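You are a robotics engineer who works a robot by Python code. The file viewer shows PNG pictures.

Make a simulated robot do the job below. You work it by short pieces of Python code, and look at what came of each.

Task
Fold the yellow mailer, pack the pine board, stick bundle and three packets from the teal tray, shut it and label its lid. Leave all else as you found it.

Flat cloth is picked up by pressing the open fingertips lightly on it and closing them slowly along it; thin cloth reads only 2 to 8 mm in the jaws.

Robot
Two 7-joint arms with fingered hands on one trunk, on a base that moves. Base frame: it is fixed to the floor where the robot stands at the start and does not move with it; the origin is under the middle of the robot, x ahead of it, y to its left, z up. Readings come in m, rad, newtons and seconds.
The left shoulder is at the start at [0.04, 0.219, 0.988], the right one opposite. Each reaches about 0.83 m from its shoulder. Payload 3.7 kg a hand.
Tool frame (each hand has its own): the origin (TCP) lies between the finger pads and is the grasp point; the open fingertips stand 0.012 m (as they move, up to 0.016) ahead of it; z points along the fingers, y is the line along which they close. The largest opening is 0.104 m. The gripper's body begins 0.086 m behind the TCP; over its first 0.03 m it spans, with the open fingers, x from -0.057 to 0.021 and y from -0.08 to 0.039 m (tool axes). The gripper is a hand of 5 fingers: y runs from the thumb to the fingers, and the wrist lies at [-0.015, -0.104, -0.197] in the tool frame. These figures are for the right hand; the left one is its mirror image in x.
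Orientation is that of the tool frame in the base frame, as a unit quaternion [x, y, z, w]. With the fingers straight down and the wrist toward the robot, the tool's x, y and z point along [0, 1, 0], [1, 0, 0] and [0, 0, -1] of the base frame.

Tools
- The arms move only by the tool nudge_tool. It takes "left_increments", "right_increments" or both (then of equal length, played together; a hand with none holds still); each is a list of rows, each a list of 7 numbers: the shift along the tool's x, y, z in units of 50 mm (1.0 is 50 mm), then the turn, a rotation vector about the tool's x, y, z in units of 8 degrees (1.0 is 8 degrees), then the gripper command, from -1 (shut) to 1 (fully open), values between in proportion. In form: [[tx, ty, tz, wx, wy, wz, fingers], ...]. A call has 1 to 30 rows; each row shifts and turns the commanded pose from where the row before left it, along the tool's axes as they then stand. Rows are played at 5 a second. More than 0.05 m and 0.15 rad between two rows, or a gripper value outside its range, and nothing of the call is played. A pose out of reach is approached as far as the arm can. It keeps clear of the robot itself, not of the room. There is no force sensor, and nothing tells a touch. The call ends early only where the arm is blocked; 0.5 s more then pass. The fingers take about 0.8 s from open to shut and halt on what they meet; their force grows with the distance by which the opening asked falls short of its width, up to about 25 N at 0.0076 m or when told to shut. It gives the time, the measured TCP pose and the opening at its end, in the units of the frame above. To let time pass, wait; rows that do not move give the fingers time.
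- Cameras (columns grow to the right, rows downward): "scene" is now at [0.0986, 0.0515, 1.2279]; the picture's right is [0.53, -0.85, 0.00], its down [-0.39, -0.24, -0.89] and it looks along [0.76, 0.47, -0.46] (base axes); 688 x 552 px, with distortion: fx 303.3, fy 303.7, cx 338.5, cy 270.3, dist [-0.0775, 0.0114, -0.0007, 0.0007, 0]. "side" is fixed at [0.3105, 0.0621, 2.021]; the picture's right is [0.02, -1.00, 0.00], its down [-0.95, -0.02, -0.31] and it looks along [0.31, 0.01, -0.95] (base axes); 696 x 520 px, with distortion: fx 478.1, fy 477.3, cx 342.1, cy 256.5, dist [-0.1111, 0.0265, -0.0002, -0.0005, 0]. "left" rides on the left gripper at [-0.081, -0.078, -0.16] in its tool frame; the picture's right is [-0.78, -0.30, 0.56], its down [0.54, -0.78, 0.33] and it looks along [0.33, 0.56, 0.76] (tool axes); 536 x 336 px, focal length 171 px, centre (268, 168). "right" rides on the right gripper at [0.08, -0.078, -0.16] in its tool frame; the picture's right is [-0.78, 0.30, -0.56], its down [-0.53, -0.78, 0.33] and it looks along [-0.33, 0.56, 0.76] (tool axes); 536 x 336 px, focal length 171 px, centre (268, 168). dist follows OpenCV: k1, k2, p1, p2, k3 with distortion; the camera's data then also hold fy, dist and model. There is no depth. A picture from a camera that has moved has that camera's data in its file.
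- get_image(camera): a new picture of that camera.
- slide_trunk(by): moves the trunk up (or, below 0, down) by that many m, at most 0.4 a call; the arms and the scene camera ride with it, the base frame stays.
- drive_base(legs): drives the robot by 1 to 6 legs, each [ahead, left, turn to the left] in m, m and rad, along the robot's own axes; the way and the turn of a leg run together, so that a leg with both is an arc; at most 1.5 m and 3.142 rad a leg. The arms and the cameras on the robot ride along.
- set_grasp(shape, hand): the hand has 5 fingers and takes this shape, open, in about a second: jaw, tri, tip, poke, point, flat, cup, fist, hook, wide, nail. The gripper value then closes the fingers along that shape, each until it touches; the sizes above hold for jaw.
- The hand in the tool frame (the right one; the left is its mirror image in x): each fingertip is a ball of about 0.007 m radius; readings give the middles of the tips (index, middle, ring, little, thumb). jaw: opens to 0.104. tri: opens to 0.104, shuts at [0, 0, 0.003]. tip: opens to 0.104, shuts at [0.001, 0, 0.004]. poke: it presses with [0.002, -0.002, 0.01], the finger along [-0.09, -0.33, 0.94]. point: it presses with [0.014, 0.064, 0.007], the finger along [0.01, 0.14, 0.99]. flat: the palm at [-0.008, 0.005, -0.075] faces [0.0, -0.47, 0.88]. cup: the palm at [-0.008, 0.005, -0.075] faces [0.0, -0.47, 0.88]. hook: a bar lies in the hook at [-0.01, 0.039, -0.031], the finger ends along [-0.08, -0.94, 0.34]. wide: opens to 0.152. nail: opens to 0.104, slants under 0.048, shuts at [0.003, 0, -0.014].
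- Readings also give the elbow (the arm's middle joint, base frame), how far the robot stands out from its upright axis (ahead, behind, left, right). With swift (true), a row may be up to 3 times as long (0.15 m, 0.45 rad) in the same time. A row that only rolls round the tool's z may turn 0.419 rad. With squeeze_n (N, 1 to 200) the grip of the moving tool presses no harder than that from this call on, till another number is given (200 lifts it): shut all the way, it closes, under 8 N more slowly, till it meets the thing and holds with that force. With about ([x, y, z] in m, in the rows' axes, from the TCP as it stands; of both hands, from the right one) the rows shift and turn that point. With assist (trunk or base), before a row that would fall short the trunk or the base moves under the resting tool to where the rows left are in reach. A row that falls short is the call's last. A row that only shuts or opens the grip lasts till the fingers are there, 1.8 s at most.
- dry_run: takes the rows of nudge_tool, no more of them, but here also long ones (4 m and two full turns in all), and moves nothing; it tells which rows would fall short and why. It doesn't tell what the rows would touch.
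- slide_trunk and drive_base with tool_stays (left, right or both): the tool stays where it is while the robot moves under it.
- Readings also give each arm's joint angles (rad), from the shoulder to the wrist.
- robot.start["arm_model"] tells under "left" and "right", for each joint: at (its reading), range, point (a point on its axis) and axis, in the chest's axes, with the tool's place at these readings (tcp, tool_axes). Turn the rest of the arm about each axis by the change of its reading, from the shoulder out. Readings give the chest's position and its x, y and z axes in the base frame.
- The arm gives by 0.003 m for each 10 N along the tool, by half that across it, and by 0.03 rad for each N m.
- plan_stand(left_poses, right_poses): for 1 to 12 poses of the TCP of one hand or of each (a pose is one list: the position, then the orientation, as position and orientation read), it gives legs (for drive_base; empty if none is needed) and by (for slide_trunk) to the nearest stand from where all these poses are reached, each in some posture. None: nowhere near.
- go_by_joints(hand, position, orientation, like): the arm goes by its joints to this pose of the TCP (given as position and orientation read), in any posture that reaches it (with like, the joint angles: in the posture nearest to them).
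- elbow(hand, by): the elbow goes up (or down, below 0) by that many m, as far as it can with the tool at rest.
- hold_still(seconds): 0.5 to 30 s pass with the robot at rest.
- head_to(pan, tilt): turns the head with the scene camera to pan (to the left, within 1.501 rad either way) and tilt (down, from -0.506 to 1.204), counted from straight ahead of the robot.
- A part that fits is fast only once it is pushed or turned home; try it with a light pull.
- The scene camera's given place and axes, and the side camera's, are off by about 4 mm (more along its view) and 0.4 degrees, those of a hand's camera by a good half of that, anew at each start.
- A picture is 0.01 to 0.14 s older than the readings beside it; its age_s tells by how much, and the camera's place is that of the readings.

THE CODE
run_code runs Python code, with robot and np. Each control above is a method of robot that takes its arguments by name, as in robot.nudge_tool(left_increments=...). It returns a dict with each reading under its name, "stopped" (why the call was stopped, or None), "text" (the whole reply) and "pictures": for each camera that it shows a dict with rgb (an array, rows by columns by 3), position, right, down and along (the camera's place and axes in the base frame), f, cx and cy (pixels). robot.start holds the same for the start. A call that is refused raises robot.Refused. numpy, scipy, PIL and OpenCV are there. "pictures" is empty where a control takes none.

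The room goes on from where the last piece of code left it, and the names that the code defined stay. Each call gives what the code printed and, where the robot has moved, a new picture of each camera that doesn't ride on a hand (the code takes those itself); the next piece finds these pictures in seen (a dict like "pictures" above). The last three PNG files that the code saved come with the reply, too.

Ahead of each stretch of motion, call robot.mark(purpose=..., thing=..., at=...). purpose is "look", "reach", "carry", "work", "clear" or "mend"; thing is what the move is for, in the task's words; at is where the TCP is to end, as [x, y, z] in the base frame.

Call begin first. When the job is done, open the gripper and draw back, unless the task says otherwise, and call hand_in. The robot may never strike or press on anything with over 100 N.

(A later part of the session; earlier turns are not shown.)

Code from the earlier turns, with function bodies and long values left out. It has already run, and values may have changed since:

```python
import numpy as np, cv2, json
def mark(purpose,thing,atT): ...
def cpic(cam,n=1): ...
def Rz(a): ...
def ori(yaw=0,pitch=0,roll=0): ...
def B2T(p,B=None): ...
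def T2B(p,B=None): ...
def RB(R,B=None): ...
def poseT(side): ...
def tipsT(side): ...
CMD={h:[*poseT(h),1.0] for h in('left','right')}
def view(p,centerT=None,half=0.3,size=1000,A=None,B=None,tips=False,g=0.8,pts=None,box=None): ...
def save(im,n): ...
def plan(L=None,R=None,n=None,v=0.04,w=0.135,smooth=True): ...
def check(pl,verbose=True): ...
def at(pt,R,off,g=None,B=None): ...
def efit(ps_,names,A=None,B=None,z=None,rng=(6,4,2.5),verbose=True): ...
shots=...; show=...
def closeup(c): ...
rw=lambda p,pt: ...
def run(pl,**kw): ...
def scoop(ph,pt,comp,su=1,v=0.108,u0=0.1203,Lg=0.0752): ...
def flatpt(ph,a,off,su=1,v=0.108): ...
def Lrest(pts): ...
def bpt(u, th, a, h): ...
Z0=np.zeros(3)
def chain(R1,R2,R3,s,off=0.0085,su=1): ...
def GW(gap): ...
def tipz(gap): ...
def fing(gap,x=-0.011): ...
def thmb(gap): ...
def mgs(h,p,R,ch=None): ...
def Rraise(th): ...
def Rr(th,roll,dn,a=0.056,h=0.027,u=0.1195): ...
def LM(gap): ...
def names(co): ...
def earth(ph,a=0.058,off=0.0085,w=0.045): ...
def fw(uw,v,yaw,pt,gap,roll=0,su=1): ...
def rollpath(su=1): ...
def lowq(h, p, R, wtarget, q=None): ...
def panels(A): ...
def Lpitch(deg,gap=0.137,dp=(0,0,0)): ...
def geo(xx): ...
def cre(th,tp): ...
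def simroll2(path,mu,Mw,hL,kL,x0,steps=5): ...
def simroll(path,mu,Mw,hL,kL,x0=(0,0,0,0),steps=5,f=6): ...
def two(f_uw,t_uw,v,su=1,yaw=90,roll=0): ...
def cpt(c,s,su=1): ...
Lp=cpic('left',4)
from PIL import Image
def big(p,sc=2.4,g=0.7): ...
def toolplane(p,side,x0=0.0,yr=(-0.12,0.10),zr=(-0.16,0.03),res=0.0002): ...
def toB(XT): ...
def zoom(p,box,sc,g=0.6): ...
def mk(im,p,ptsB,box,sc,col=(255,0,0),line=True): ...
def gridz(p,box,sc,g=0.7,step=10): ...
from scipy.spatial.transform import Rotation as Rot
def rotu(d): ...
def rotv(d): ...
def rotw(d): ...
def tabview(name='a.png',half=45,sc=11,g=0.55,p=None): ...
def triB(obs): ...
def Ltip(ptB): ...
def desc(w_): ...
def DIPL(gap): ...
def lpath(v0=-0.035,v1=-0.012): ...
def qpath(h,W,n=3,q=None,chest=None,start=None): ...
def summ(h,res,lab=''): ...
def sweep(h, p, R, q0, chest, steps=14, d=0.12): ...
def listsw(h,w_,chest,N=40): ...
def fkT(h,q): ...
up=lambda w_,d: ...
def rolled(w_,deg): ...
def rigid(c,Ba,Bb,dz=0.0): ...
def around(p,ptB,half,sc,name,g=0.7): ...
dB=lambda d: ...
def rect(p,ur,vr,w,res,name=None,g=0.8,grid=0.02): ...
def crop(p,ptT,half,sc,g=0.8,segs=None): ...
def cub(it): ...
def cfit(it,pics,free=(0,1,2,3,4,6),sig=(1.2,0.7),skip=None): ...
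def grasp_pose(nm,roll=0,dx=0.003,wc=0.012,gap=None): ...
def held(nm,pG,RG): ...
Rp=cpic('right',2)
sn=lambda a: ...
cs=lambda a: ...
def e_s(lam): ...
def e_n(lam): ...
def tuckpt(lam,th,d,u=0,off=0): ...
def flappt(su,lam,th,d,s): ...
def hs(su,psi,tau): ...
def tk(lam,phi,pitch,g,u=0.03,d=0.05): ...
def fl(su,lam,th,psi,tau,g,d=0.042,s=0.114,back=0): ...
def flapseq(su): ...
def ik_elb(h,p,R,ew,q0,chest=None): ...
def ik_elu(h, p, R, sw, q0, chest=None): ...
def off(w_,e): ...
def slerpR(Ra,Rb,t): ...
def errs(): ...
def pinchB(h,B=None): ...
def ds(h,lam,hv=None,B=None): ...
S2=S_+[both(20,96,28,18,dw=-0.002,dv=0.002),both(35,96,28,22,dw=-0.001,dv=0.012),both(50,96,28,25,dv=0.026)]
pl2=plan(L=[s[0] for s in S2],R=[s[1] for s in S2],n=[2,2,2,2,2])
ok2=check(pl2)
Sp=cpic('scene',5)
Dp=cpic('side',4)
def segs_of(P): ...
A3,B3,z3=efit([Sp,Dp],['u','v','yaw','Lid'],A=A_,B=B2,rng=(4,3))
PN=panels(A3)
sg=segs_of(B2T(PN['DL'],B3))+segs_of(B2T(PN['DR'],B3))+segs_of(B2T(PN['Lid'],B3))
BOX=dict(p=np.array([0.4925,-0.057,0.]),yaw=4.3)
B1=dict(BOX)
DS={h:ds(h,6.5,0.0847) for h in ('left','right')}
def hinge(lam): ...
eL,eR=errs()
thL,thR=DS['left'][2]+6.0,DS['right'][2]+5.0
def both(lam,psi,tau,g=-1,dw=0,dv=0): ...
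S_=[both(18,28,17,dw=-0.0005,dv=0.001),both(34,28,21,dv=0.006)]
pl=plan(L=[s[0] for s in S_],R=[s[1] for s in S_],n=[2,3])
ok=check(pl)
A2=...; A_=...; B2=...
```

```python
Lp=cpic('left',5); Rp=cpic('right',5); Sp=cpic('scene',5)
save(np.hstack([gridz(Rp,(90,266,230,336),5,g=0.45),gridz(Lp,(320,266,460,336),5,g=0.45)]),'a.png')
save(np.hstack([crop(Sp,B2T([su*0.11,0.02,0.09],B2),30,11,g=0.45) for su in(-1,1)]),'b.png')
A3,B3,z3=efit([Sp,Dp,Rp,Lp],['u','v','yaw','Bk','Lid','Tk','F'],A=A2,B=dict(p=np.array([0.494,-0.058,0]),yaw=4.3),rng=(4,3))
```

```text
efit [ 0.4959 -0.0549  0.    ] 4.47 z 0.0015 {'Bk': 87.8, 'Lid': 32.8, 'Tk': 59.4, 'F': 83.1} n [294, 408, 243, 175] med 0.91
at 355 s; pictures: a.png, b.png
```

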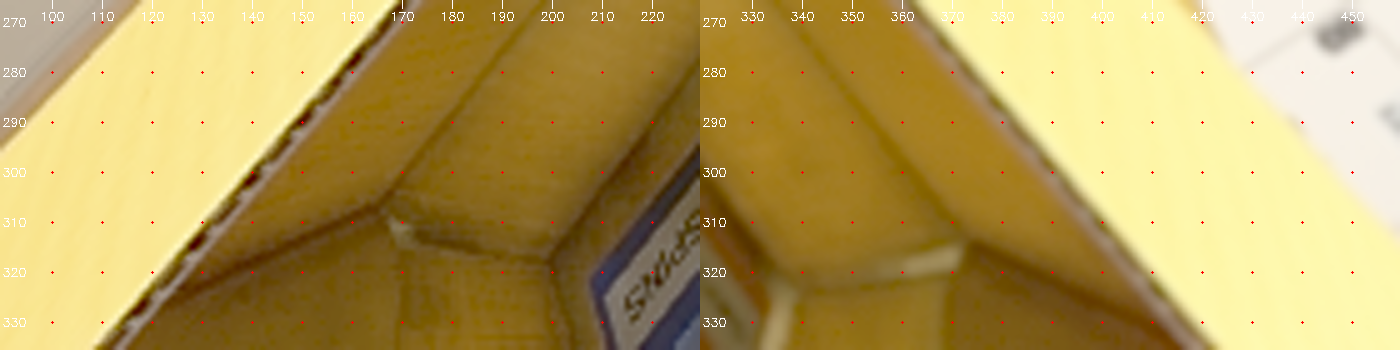

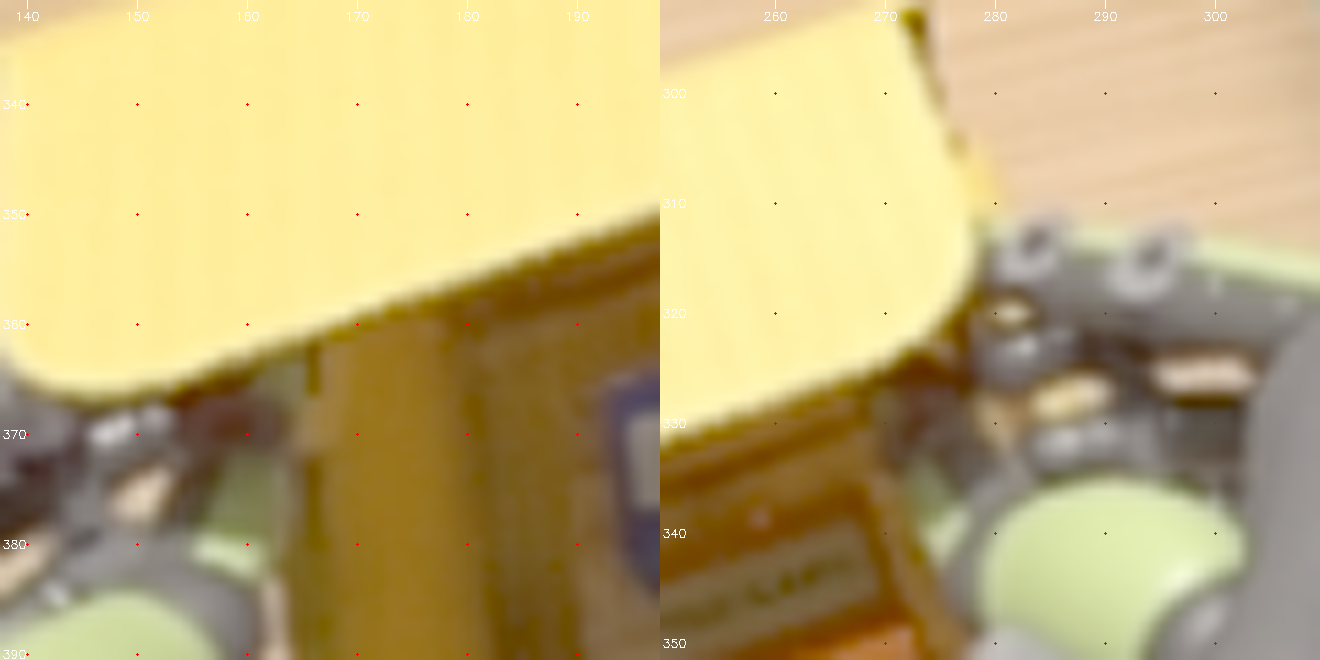

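```python
BOX=dict(p=np.array([0.495,-0.056,0.]),yaw=4.35); B1=dict(BOX)
DS={h:ds(h,31,0.082) for h in ('left','right')}; print(DS)
def hinge(lam): return np.array([0,0.082,0.0745])
eL,eR=errs(); thL,thR=DS['left'][2],DS['right'][2]
S_=[both(40,28,23,dv=0.007),both(50,28,26,dv=0.024)]
for s in S_: print([np.round(T2B(x[0]),4) for x in s])
print([np.round(T2B(CMD[h][0]),4) for h in ('left','right')])
pl=plan(L=[s[0] for s in S_],R=[s[1] for s in S_],n=[2,3]); ok=check(pl)
if ok:
    run(pl,squeeze_n=8)
    shots(3); A_=dict(A3); A_.update(Bk=88,Lid=51,DR=97,DL=97,Tk=55,F=86); B_=dict(p=B1['p']+[-0.0015,0.02,0],yaw=4.3)
    A2,B2,z2=efit([Sp,Dp,Rp,Lp],['u','v','yaw','Lid','Tk'],A=A_,B=B_,rng=(7,5,3))
    show(A2,B2,'LRS',tips=True)
    for h in ('left','right'): print(h,np.round([T2B(x,B2) for x in tipsT(h)],4)[[0,1,2,3,4]])
```

```text
{'left': (0.047, 0.1102, 97.4), 'right': (0.0489, 0.1063, 98.8)}
[array([-0.1036, -0.0168,  0.1284]), array([ 0.0999, -0.0171,  0.1257])]
[array([-0.1023, -0.0076,  0.1093]), array([ 0.1012, -0.0073,  0.1069])]
[array([-0.1041, -0.014 ,  0.1442]), array([ 0.0993, -0.015 ,  0.1414])]
left 5 rows; ik err 0.0001 q end [-0.3   0.25 -0.4   2.37 -0.73 -1.1   2.1 ] elbow min u,w 0.282 0.08 max v -0.523 wrist min u,w 0.412 0.182
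right 5 rows; ik err 0.0001 q end [ 0.34  0.32 -1.18  2.13 -0.73 -1.6   2.48] elbow min u,w 0.875 0.092 max v -0.341 wrist min u,w 0.607 0.18
dry: every row is in reach
TEXT: ["left joints allow a turn about the tool's z of: [2.793, -0.873]", "right joints allow a turn about the tool's z of: [1.396, -6.283]"]
left T [ 0.3919 -0.0761  0.1131] err mm [-1.7 -4.8  3.8] deg [0.9 0.  0.8] gap 0.0007 q [-0.316, 0.23, -0.401, 2.375, -0.77, -1.084, 2.107] elbow [ 0.29 -0.53  0.08]
right T [ 0.6028 -0.0577  0.1112] err mm [ 6.4 -2.1  4.3] deg [ 0.6  0.1 -0.7] gap 0.0001 q [0.332, 0.344, -1.178, 2.15, -0.744, -1.606, 2.496] elbow [ 0.88 -0.35  0.1 ]
efit [ 0.4945 -0.0336  0.    ] 4.72 z 0.0015 {'Lid': 47.6, 'Tk': 63.1} n [360, 443, 142, 116] med 0.93
left [[-0.1112 -0.0222  0.1179]
 [-0.1108 -0.0322  0.102 ]
 [-0.1139 -0.0432  0.0875]
 [-0.1224 -0.0569  0.0821]
 [-0.0951 -0.0346  0.114 ]]
right [[ 0.1111 -0.0211  0.1157]
 [ 0.1103 -0.0327  0.1003]
 [ 0.1148 -0.0414  0.0868]
 [ 0.1291 -0.0538  0.0788]
 [ 0.0952 -0.0349  0.1107]]
at 356 s; pictures: scene, side, a.png, b.png, c.png
```

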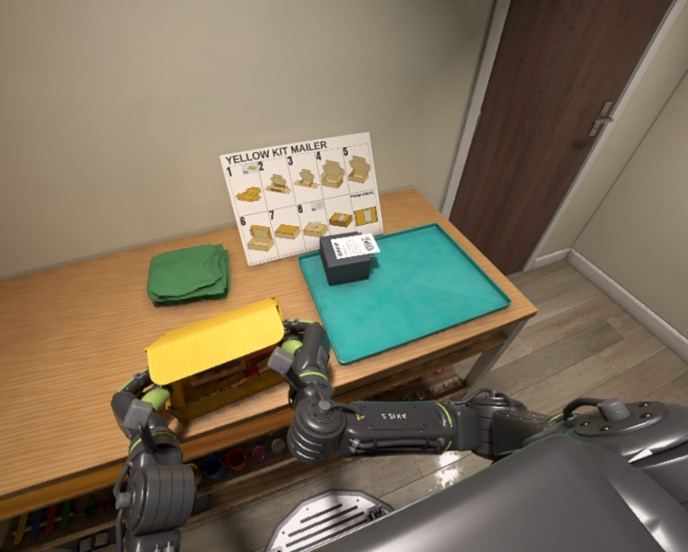

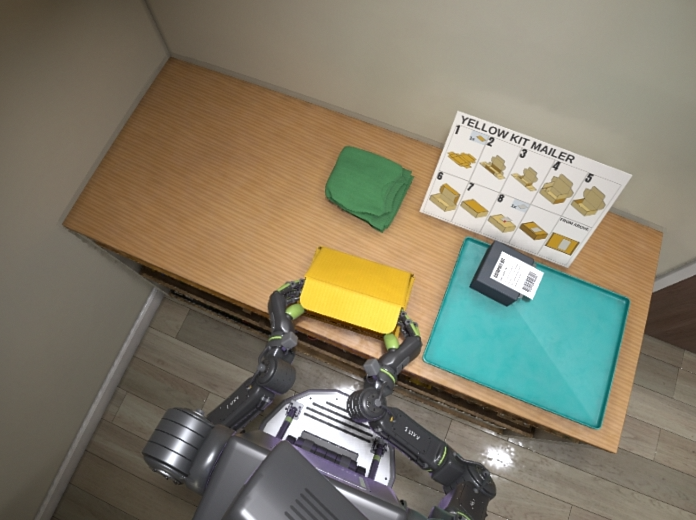

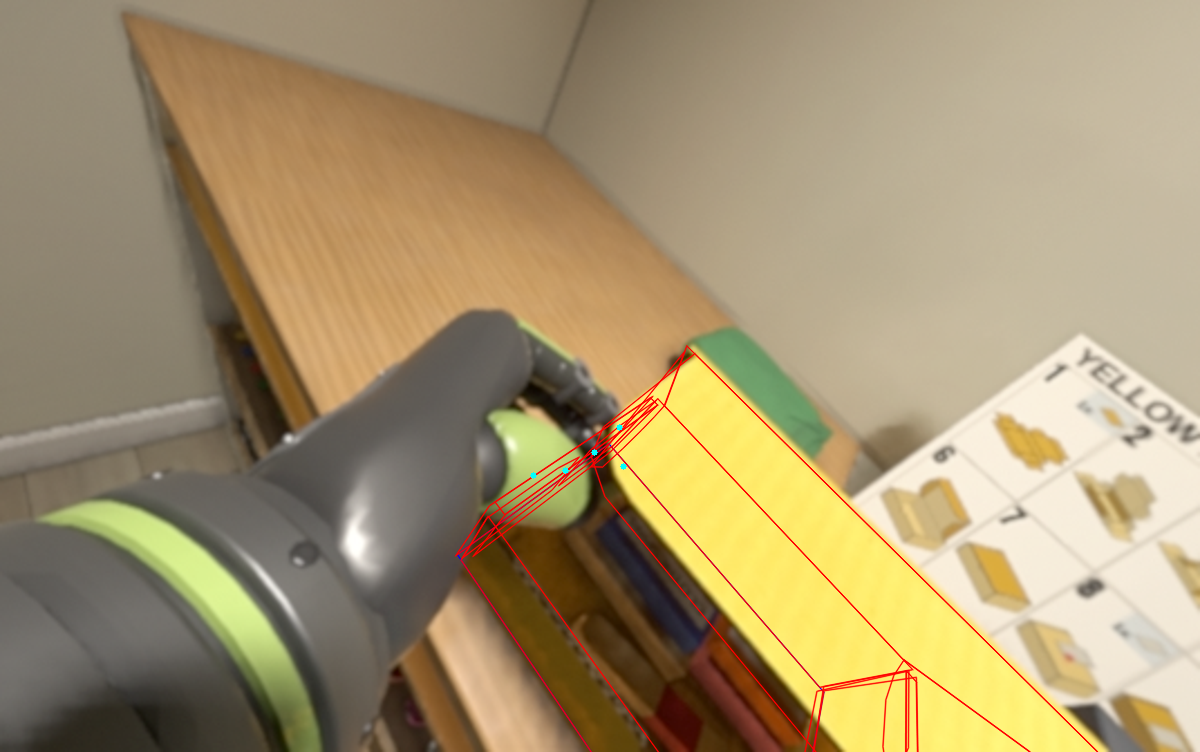

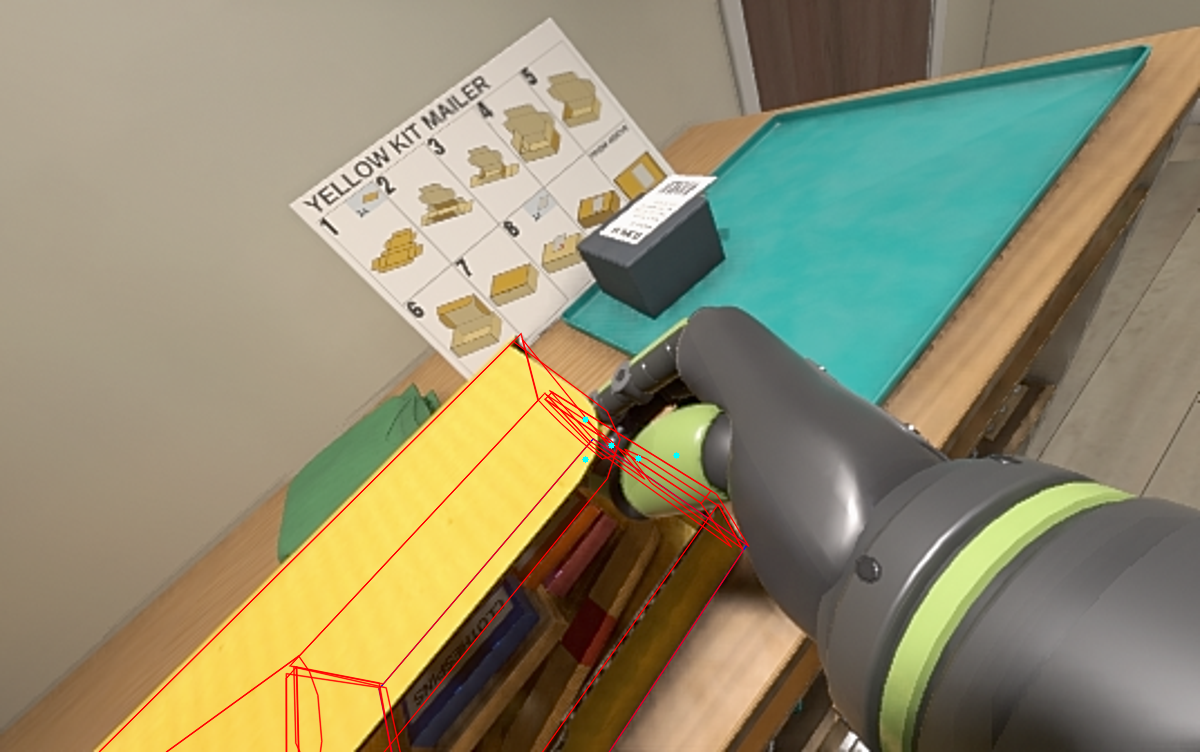

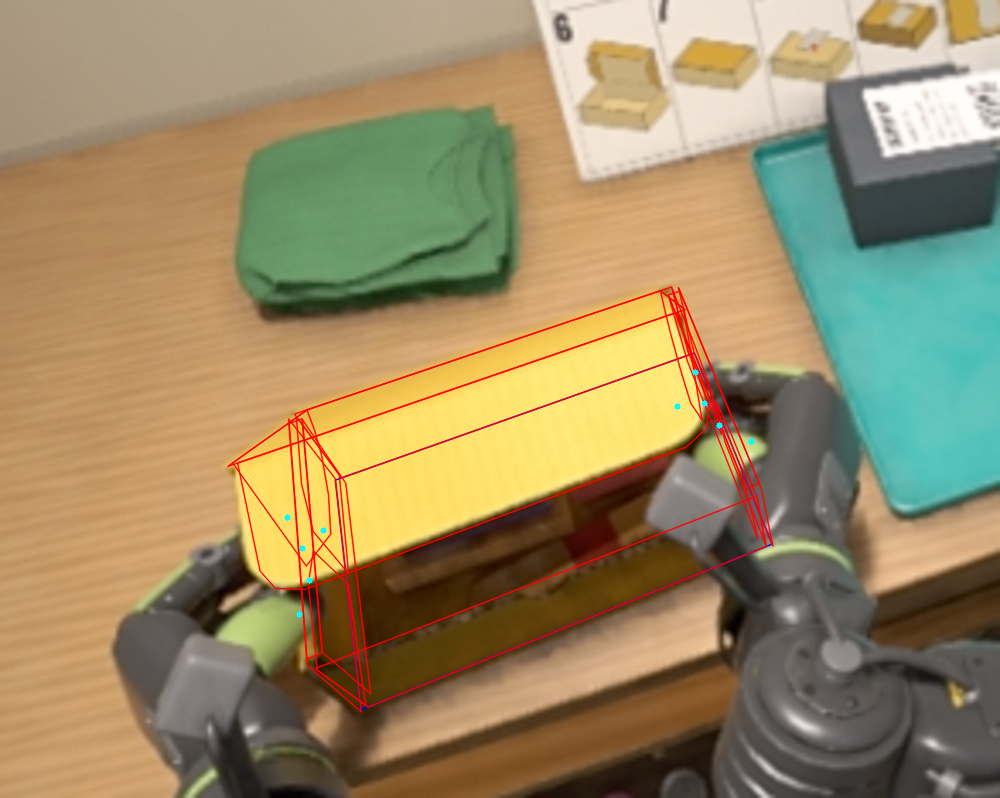

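```python
A_=dict(A2); A_['Tk']=56
A3,B3,z3=efit([Sp,Dp,Rp],['u','v','yaw','Lid','Tk'],A=A_,B=B2,rng=(4,3))
BOX=dict(p=np.array([0.4945,-0.034,0.]),yaw=4.65); B1=dict(BOX)
TIPS={'left':np.array([[-0.006,0.007,0.004],[0.011,0.007,0.004],[0.027,0.008,0],[0.042,0.01,-0.012],[0,-0.008,0.003]])}
TIPS['right']=TIPS['left']*[-1,1,1]
def onlid(h,lam,u,s,R_,g=-1,gap=0.0):
    nrm=-e_n(lam); d=(TIPS[h]@R_.T)@nrm; 
    return at(hinge(lam)+s*e_s(lam)+[u,0,0]+nrm*(0.0085+gap-d.min()),R_,Z0,g)
pL=T2B(poseT('left')[0]); print(pL)
def Lpath(Rt):
    return [at(pL+[-0.006,-0.002,0.002],hs(-1,30,25),Z0,GW(0.02)),at(pL+[-0.016,-0.026,0.016],hs(-1,42,16),Z0,GW(0.02)),at(pL+[-0.055,-0.025,0.03],hs(-1,48,16),Z0,GW(0.015)),
      at([-0.16,0.0,0.185],slerpR(hs(-1,48,16),Rt,0.5),Z0,-1),onlid('left',46,-0.085,0.115,Rt,gap=0.03),onlid('left',46,-0.07,0.118,Rt)]
for nm,Rt in (('hs35,75',hs(-1,35,75)),('hs45,65',hs(-1,45,65)),('yaw25',ori(25,10)),('yaw0',ori(0,10))):
    W=Lpath(Rt); res,P=qpath('left',W+[onlid('left',l,-0.07,0.118,Rt) for l in (60,75,90)]); summ('left',res,nm)
    print('   rot',np.degrees(Rot.from_matrix(hs(-1,48,16).T@Rt).magnitude()).round(),'q4 max',max(r_[0][3] for r_ in res).round(2),'tips along normal',np.round((TIPS['left']@Rt.T)@-e_n(46),4))
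```

```text
efit [ 0.4946 -0.0333  0.    ] 4.67 z 0.0015 {'Lid': 47.6, 'Tk': 56.5} n [349, 439, 154] med 0.95
[-0.10569197 -0.03368763  0.1131    ]
hs35,75 left err 0.0097 margins [0.51 0.66 0.96 0.   2.01 0.   0.39] |q6|min 0.52 elbow u [0.09 0.28] v max -0.18 w [0.08 0.34] wrist w min 0.17 qend [ 1.22  0.61 -1.6   2.19  0.66 -1.99  2.61]
   rot 60.0 q4 max 2.51 tips along normal [ 0.005  -0.0075 -0.0167 -0.0203 -0.0048]
hs45,65 left err 0.0002 margins [0.51 0.66 1.52 0.   2.14 0.   0.58] |q6|min 0.52 elbow u [0.08 0.28] v max -0.24 w [0.08 0.22] wrist w min 0.17 qend [ 0.62  0.66 -1.05  2.34  0.12 -1.92  2.08]
   rot 49.0 q4 max 2.51 tips along normal [ 0.0062 -0.0066 -0.0163 -0.0212 -0.0053]
yaw25 left err 0.0013 margins [0.51 0.66 1.   0.   2.14 0.   0.58] |q6|min 0.52 elbow u [0.07 0.28] v max -0.19 w [0.08 0.31] wrist w min 0.17 qend [ 1.12  0.61 -1.56  2.23  0.38 -1.99  1.96]
   rot 75.0 q4 max 2.51 tips along normal [ 0.0046 -0.0004 -0.002   0.0023 -0.0078]
yaw0 left err 0.0002 margins [0.51 0.66 1.48 0.04 2.14 0.26 0.58] |q6|min 0.52 elbow u [0.05 0.28] v max -0.25 w [0.08 0.29] wrist w min 0.17 qend [ 0.66  0.76 -1.08  2.34  0.16 -1.64  1.28]
   rot 81.0 q4 max 2.47 tips along normal [ 0.0033  0.0033  0.0065  0.0151 -0.0082]
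at 356 s; pictures: none, as the robot has not moved
```

```python
Rt=ori(0,10); WLp=Lpath(Rt)
r1=(CMD['right'][0]+Rz(BOX['yaw'])@np.array([0.008,0,0]),CMD['right'][1],-1)
e0=np.array([0,0.002,-0.001])
WL=[(WLp[0][0]+e0,WLp[0][1],WLp[0][2]),WLp[1],WLp[2]]
plfull=plan(L=WL+WLp[3:],R=[r1]*6); okf=check(plfull)
pl=plan(L=WL,R=[r1]*3,n=[3,3,2]); ok=check(pl)
if ok and okf:
    mark('clear',"lid's left dust flap",WL[-1][0])
    run(pl)
    shots(3); A_=dict(A3); A_.update(DL=90,DR=90)
    A2,B2,z2=efit([Sp,Dp,Rp,Lp],['u','v','yaw','Lid','Tk'],A=A_,B=B1,rng=(6,4,3))
    Image.fromarray(big(Lp,g=0.55)).save('a.png'); save(view(Sp,half=0.22,A=A2,B=B2,g=0.6),'b.png'); save(view(Dp,half=0.22,g=0.6),'c.png')
```

```text
left 18 rows; ik err 0.0002 q end [ 0.88  0.71 -0.94  2.28  0.42 -1.74  1.16] elbow min u,w 0.05 0.082 max v -0.248 wrist min u,w 0.271 0.169
right 18 rows; ik err 0.0001 q end [ 0.34  0.35 -1.17  2.14 -0.72 -1.59  2.5 ] elbow min u,w 0.877 0.096 max v -0.342 wrist min u,w 0.607 0.18
dry: every row is in reach
left 8 rows; ik err 0.0002 q end [-0.64  0.73  0.    2.43 -0.42 -0.52  2.42] elbow min u,w 0.143 0.082 max v -0.526 wrist min u,w 0.282 0.169
right 8 rows; ik err 0.0002 q end [ 0.34  0.35 -1.17  2.14 -0.72 -1.59  2.5 ] elbow min u,w 0.877 0.096 max v -0.342 wrist min u,w 0.607 0.18
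dry: every row is in reach
TEXT: ["left joints allow a turn about the tool's z of: [5.061, -0.175]", "right joints allow a turn about the tool's z of: [1.396, -6.283]"]
left T [ 0.3401 -0.1071  0.1416] err mm [ 1.  -1.5 -1.5] deg [ 0.  -0.   0.1] gap 0.0135 q [-0.648, 0.723, -0.003, 2.442, -0.431, -0.527, 2.421] elbow [ 0.14 -0.57  0.18]
right T [ 0.6057 -0.056   0.1072] err mm [ 1.3 -1.1  0.3] deg [ 0.1  0.2 -0.4] gap 0.0012 q [0.332, 0.358, -1.168, 2.157, -0.724, -1.595, 2.496] elbow [ 0.89 -0.34  0.09]
efit [ 0.487  -0.0387  0.    ] 7.69 z 0.0015 {'Lid': 48.1, 'Tk': 56.5} n [386, 502, 154, 322] med 1.1
at 359 s; pictures: scene, side, a.png, b.png, c.png
```

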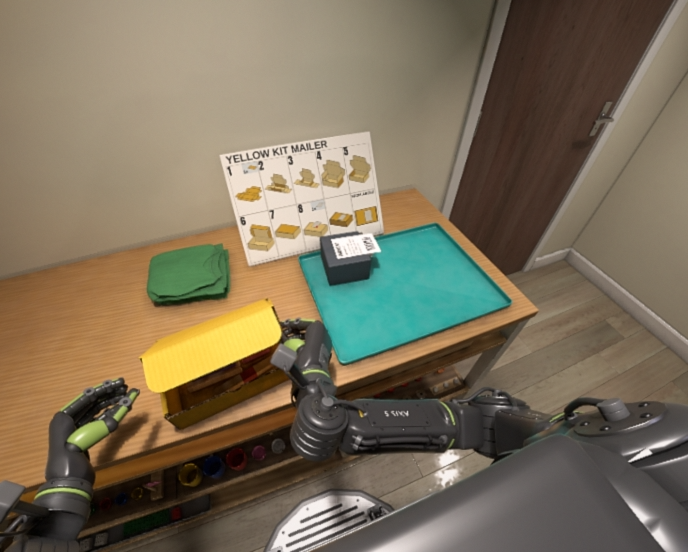

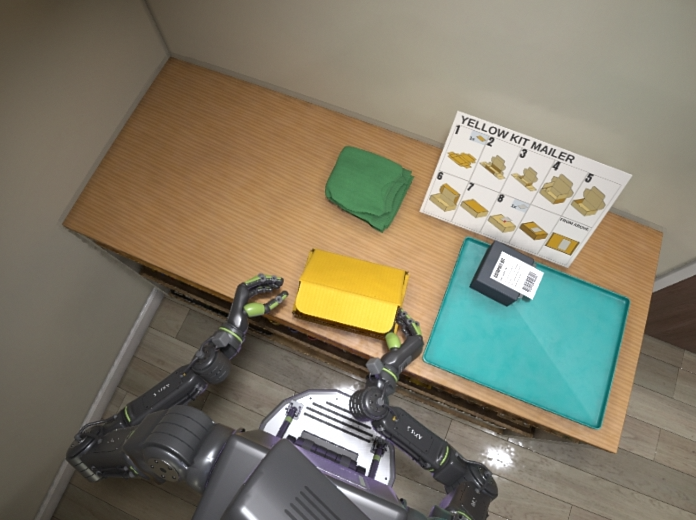

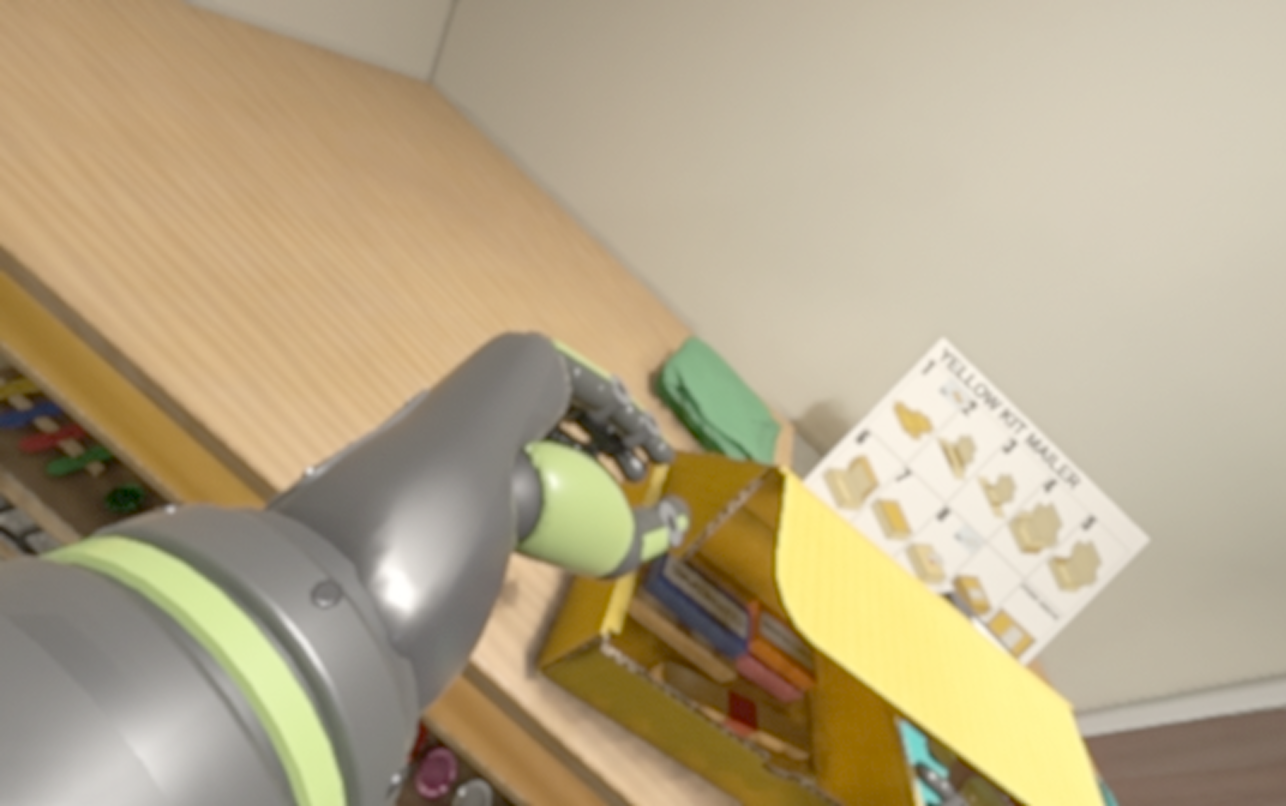

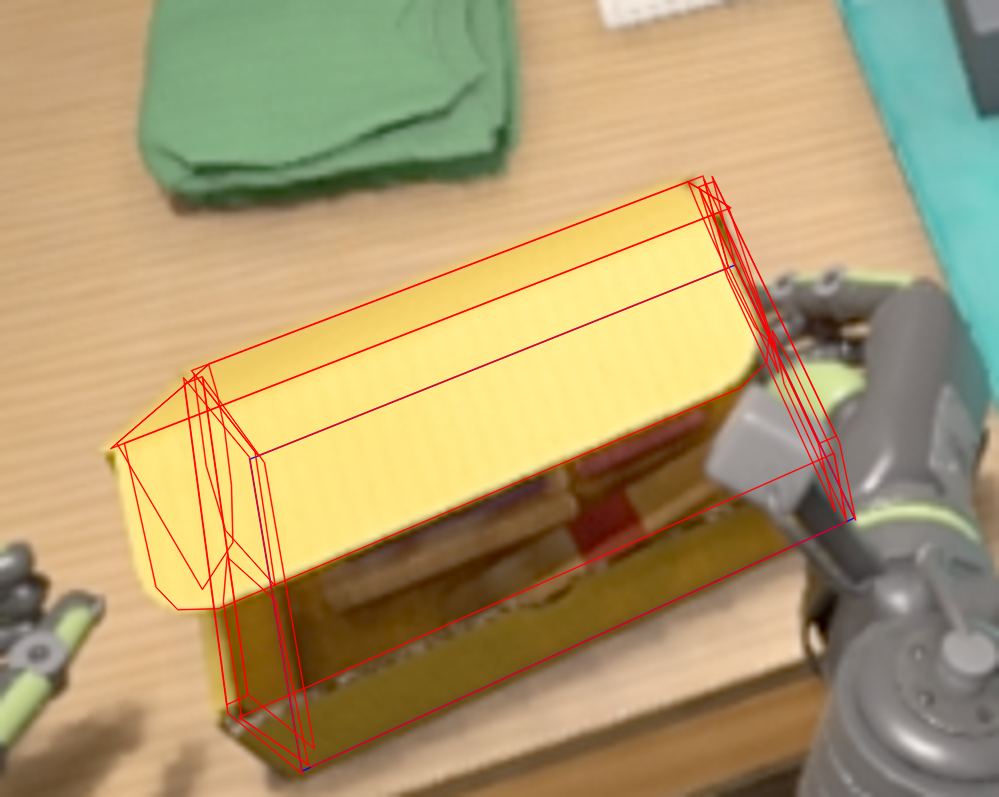

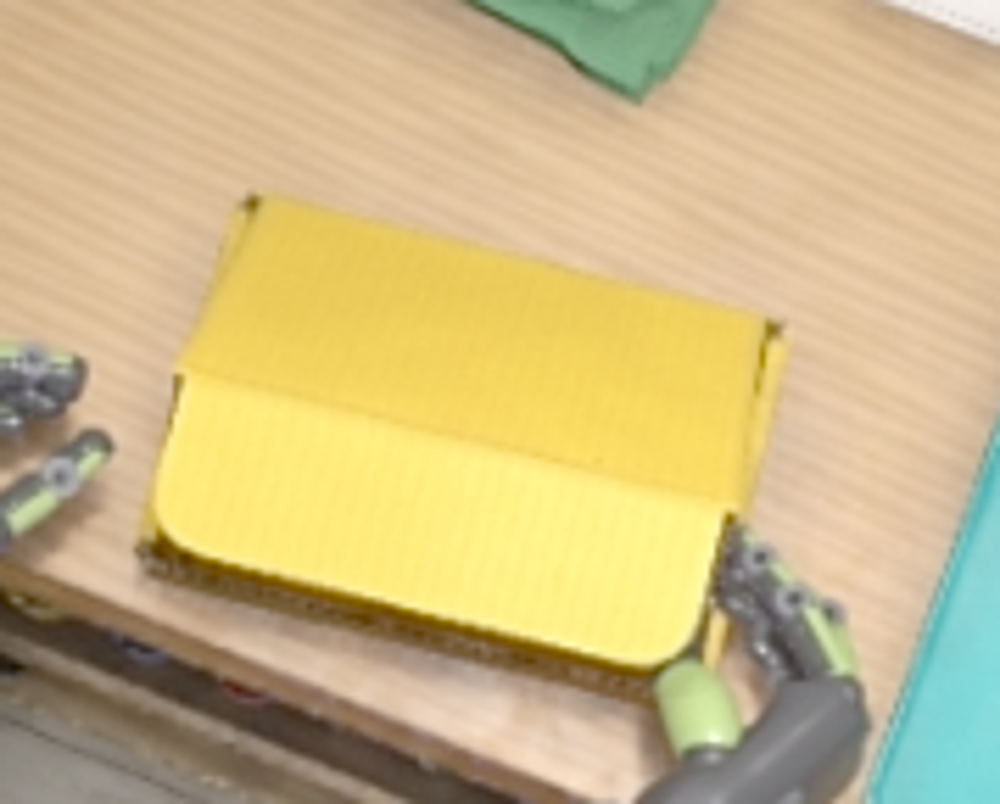

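```python
A3,B3,z3=efit([Sp,Dp,Rp,Lp],['u','v','yaw','Lid','Tk','Bk'],A=A2,B=dict(p=np.array([0.485,-0.039,0]),yaw=7.8),rng=(4,3,2))
A4,B4,z4=efit([Sp,Dp],['u','v','yaw','Lid','Tk'],A=A3,B=B3,rng=(3,2))
BOX=dict(p=(B3['p']+B4['p'])/2,yaw=(B3['yaw']+B4['yaw'])/2); B1=dict(BOX)
lam=A3['Lid']+A3['Bk']-90; print('lam',lam, np.round(panels(A3)['Lid'],4))
Rt=ori(0,10)
W=[at([-0.152,0.005,0.185],slerpR(hs(-1,45,16),Rt,0.5),Z0,-1),onlid('left',lam,-0.088,0.113,Rt,gap=0.028),onlid('left',lam,-0.07,0.118,Rt,gap=0.001)]
pl=plan(L=W,n=[5,5,3]); ok=check(pl)
# clearance of the fingertips from the lid on the way
for P,R_ in zip(pl['left']['P'],pl['left']['R']):
    X=np.array([T2B(x) for x in TIPS['left']@R_.T+P]); print(np.round(X[:,0].max(),3),np.round(((X-hinge(lam))@-e_n(lam)).min()-0.0085,4),end=' | ')
```

```text
efit [ 0.4841 -0.04    0.    ] 8.12 z 0.0015 {'Lid': 49.4, 'Tk': 56.0, 'Bk': 86.8} n [305, 368, 143, 211] med 0.57
efit [ 0.4837 -0.0402  0.    ] 7.79 z 0.0015 {'Lid': 49.7, 'Tk': 57.6} n [309, 370] med 0.43
lam 46.21922111634723 [[-0.1125  0.0833  0.0732]
 [ 0.1125  0.0833  0.0732]
 [ 0.1125 -0.0284  0.1803]
 [-0.1125 -0.0284  0.1803]]
left 13 rows; ik err 0.004 q end [ 0.86  0.71 -0.93  2.32  0.4  -1.82  1.2 ] elbow min u,w 0.053 0.18 max v -0.25 wrist min u,w 0.277 0.183
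dry: left hand would fall short: row 3 (row 3: joint 4 at its end (1 is at the shoulder); short by 0.012 m and 0.122 rad; another posture of the arm reaches the last pose; with assist the robot looks for a place from which the rows are in reach)
-0.145 -0.078 | -0.147 -0.0587 | -0.148 -0.0399 | -0.148 -0.0225 | -0.148 -0.0074 | -0.147 0.0048 | -0.141 0.0158 | -0.128 0.021 | -0.111 0.025 | -0.094 0.0275 | -0.082 0.028 | -0.074 0.0237 | -0.068 0.0139 | -0.064 0.001 |
at 359 s; pictures: scene, side
```

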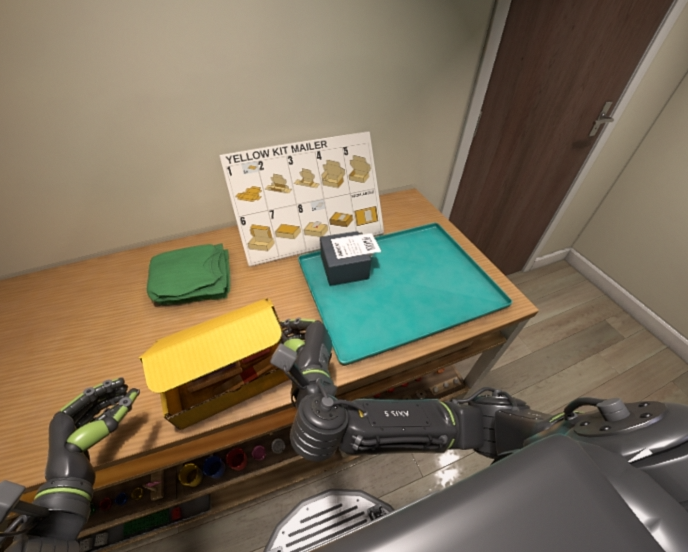

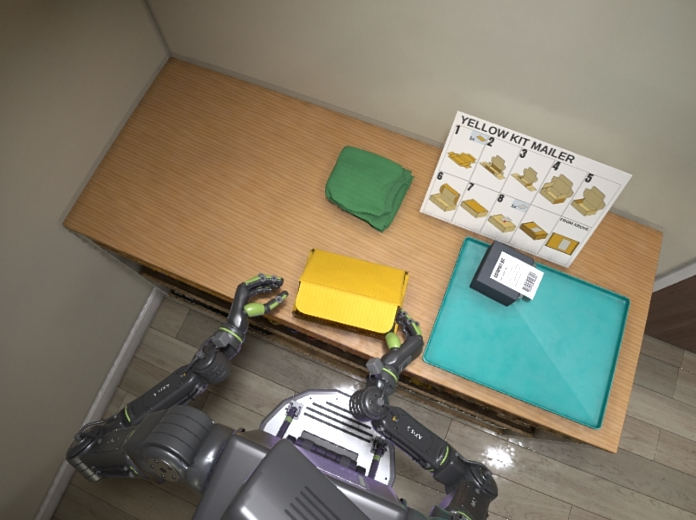

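```python
RL0=CMD['left'][1]; RtT=RB(Rt)
W=[(B2T(np.array([-0.155,0.012,0.165])),slerpR(RL0,RtT,0.25),-1),(B2T(np.array([-0.145,0.035,0.185])),slerpR(RL0,RtT,0.62),-1),onlid('left',lam,-0.088,0.11,Rt,gap=0.026),onlid('left',lam,-0.07,0.118,Rt,gap=0.001)]
pl=plan(L=W,n=[3,4,4,3]); ok=check(pl)
for P,R_ in zip(pl['left']['P'],pl['left']['R']):
    X=np.array([T2B(x) for x in np.r_[TIPS['left'],[[0,-0.031,-0.072]]]@R_.T+P]); print(np.round(X[:5,0].max(),3),np.round(((X[:5]-hinge(lam))@-e_n(lam)).min()-0.0085,4),'bulb',np.round(X[5],3))
if ok:
    mark('reach','lid',W[-1][0]); run(pl)
    shots(2); A2,B2,z2=efit([Sp,Dp,Rp,Lp],['u','v','yaw','Lid','Tk'],A=A3,B=B1,rng=(4,3))
    show(A2,B2,'LRS',tips=True)
    print(np.round([T2B(x,B2) for x in tipsT('left')],4))
```

```text
left 14 rows; ik err 0.0002 q end [ 0.89  0.72 -0.96  2.32  0.42 -1.81  1.23] elbow min u,w 0.055 0.18 max v -0.249 wrist min u,w 0.267 0.183
dry: every row is in reach
-0.145 -0.078 bulb [-0.187 -0.112  0.163]
-0.147 -0.0537 bulb [-0.189 -0.087  0.176]
-0.149 -0.0319 bulb [-0.19  -0.065  0.189]
-0.149 -0.0149 bulb [-0.188 -0.049  0.201]
-0.148 -0.0004 bulb [-0.185 -0.039  0.212]
-0.146 0.0133 bulb [-0.18  -0.029  0.224]
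-0.144 0.0249 bulb [-0.173 -0.022  0.234]
-0.14 0.0311 bulb [-0.166 -0.017  0.24 ]
-0.131 0.0311 bulb [-0.153 -0.014  0.243]
-0.114 0.0299 bulb [-0.131 -0.012  0.246]
-0.096 0.028 bulb [-0.107 -0.011  0.247]
-0.082 0.026 bulb [-0.088 -0.011  0.247]
-0.074 0.0212 bulb [-0.08  -0.015  0.244]
-0.068 0.0121 bulb [-0.074 -0.024  0.24 ]
-0.064 0.001 bulb [-0.07  -0.034  0.234]
TEXT: ["left joints allow a turn about the tool's z of: [4.363, -1.396]"]
left T [ 0.413  -0.0385  0.1687] err mm [-0.3  2.3 -0.2] deg [-0.  0.  0.] gap 0.0 q [0.876, 0.71, -0.941, 2.318, 0.407, -1.82, 1.215] elbow [ 0.16 -0.25  0.23]
efit [ 0.4842 -0.0415  0.    ] 8.6 z 0.0015 {'Lid': 49.4, 'Tk': 56.8} n [360, 296, 159, 144] med 0.75
[[-0.064   0.0155  0.1654]
 [-0.0813  0.0167  0.1667]
 [-0.098   0.0181  0.1682]
 [-0.112   0.0176  0.1814]
 [-0.0703  0.0087  0.1649]]
at 362 s; pictures: scene, side, a.png, b.png, c.png
```

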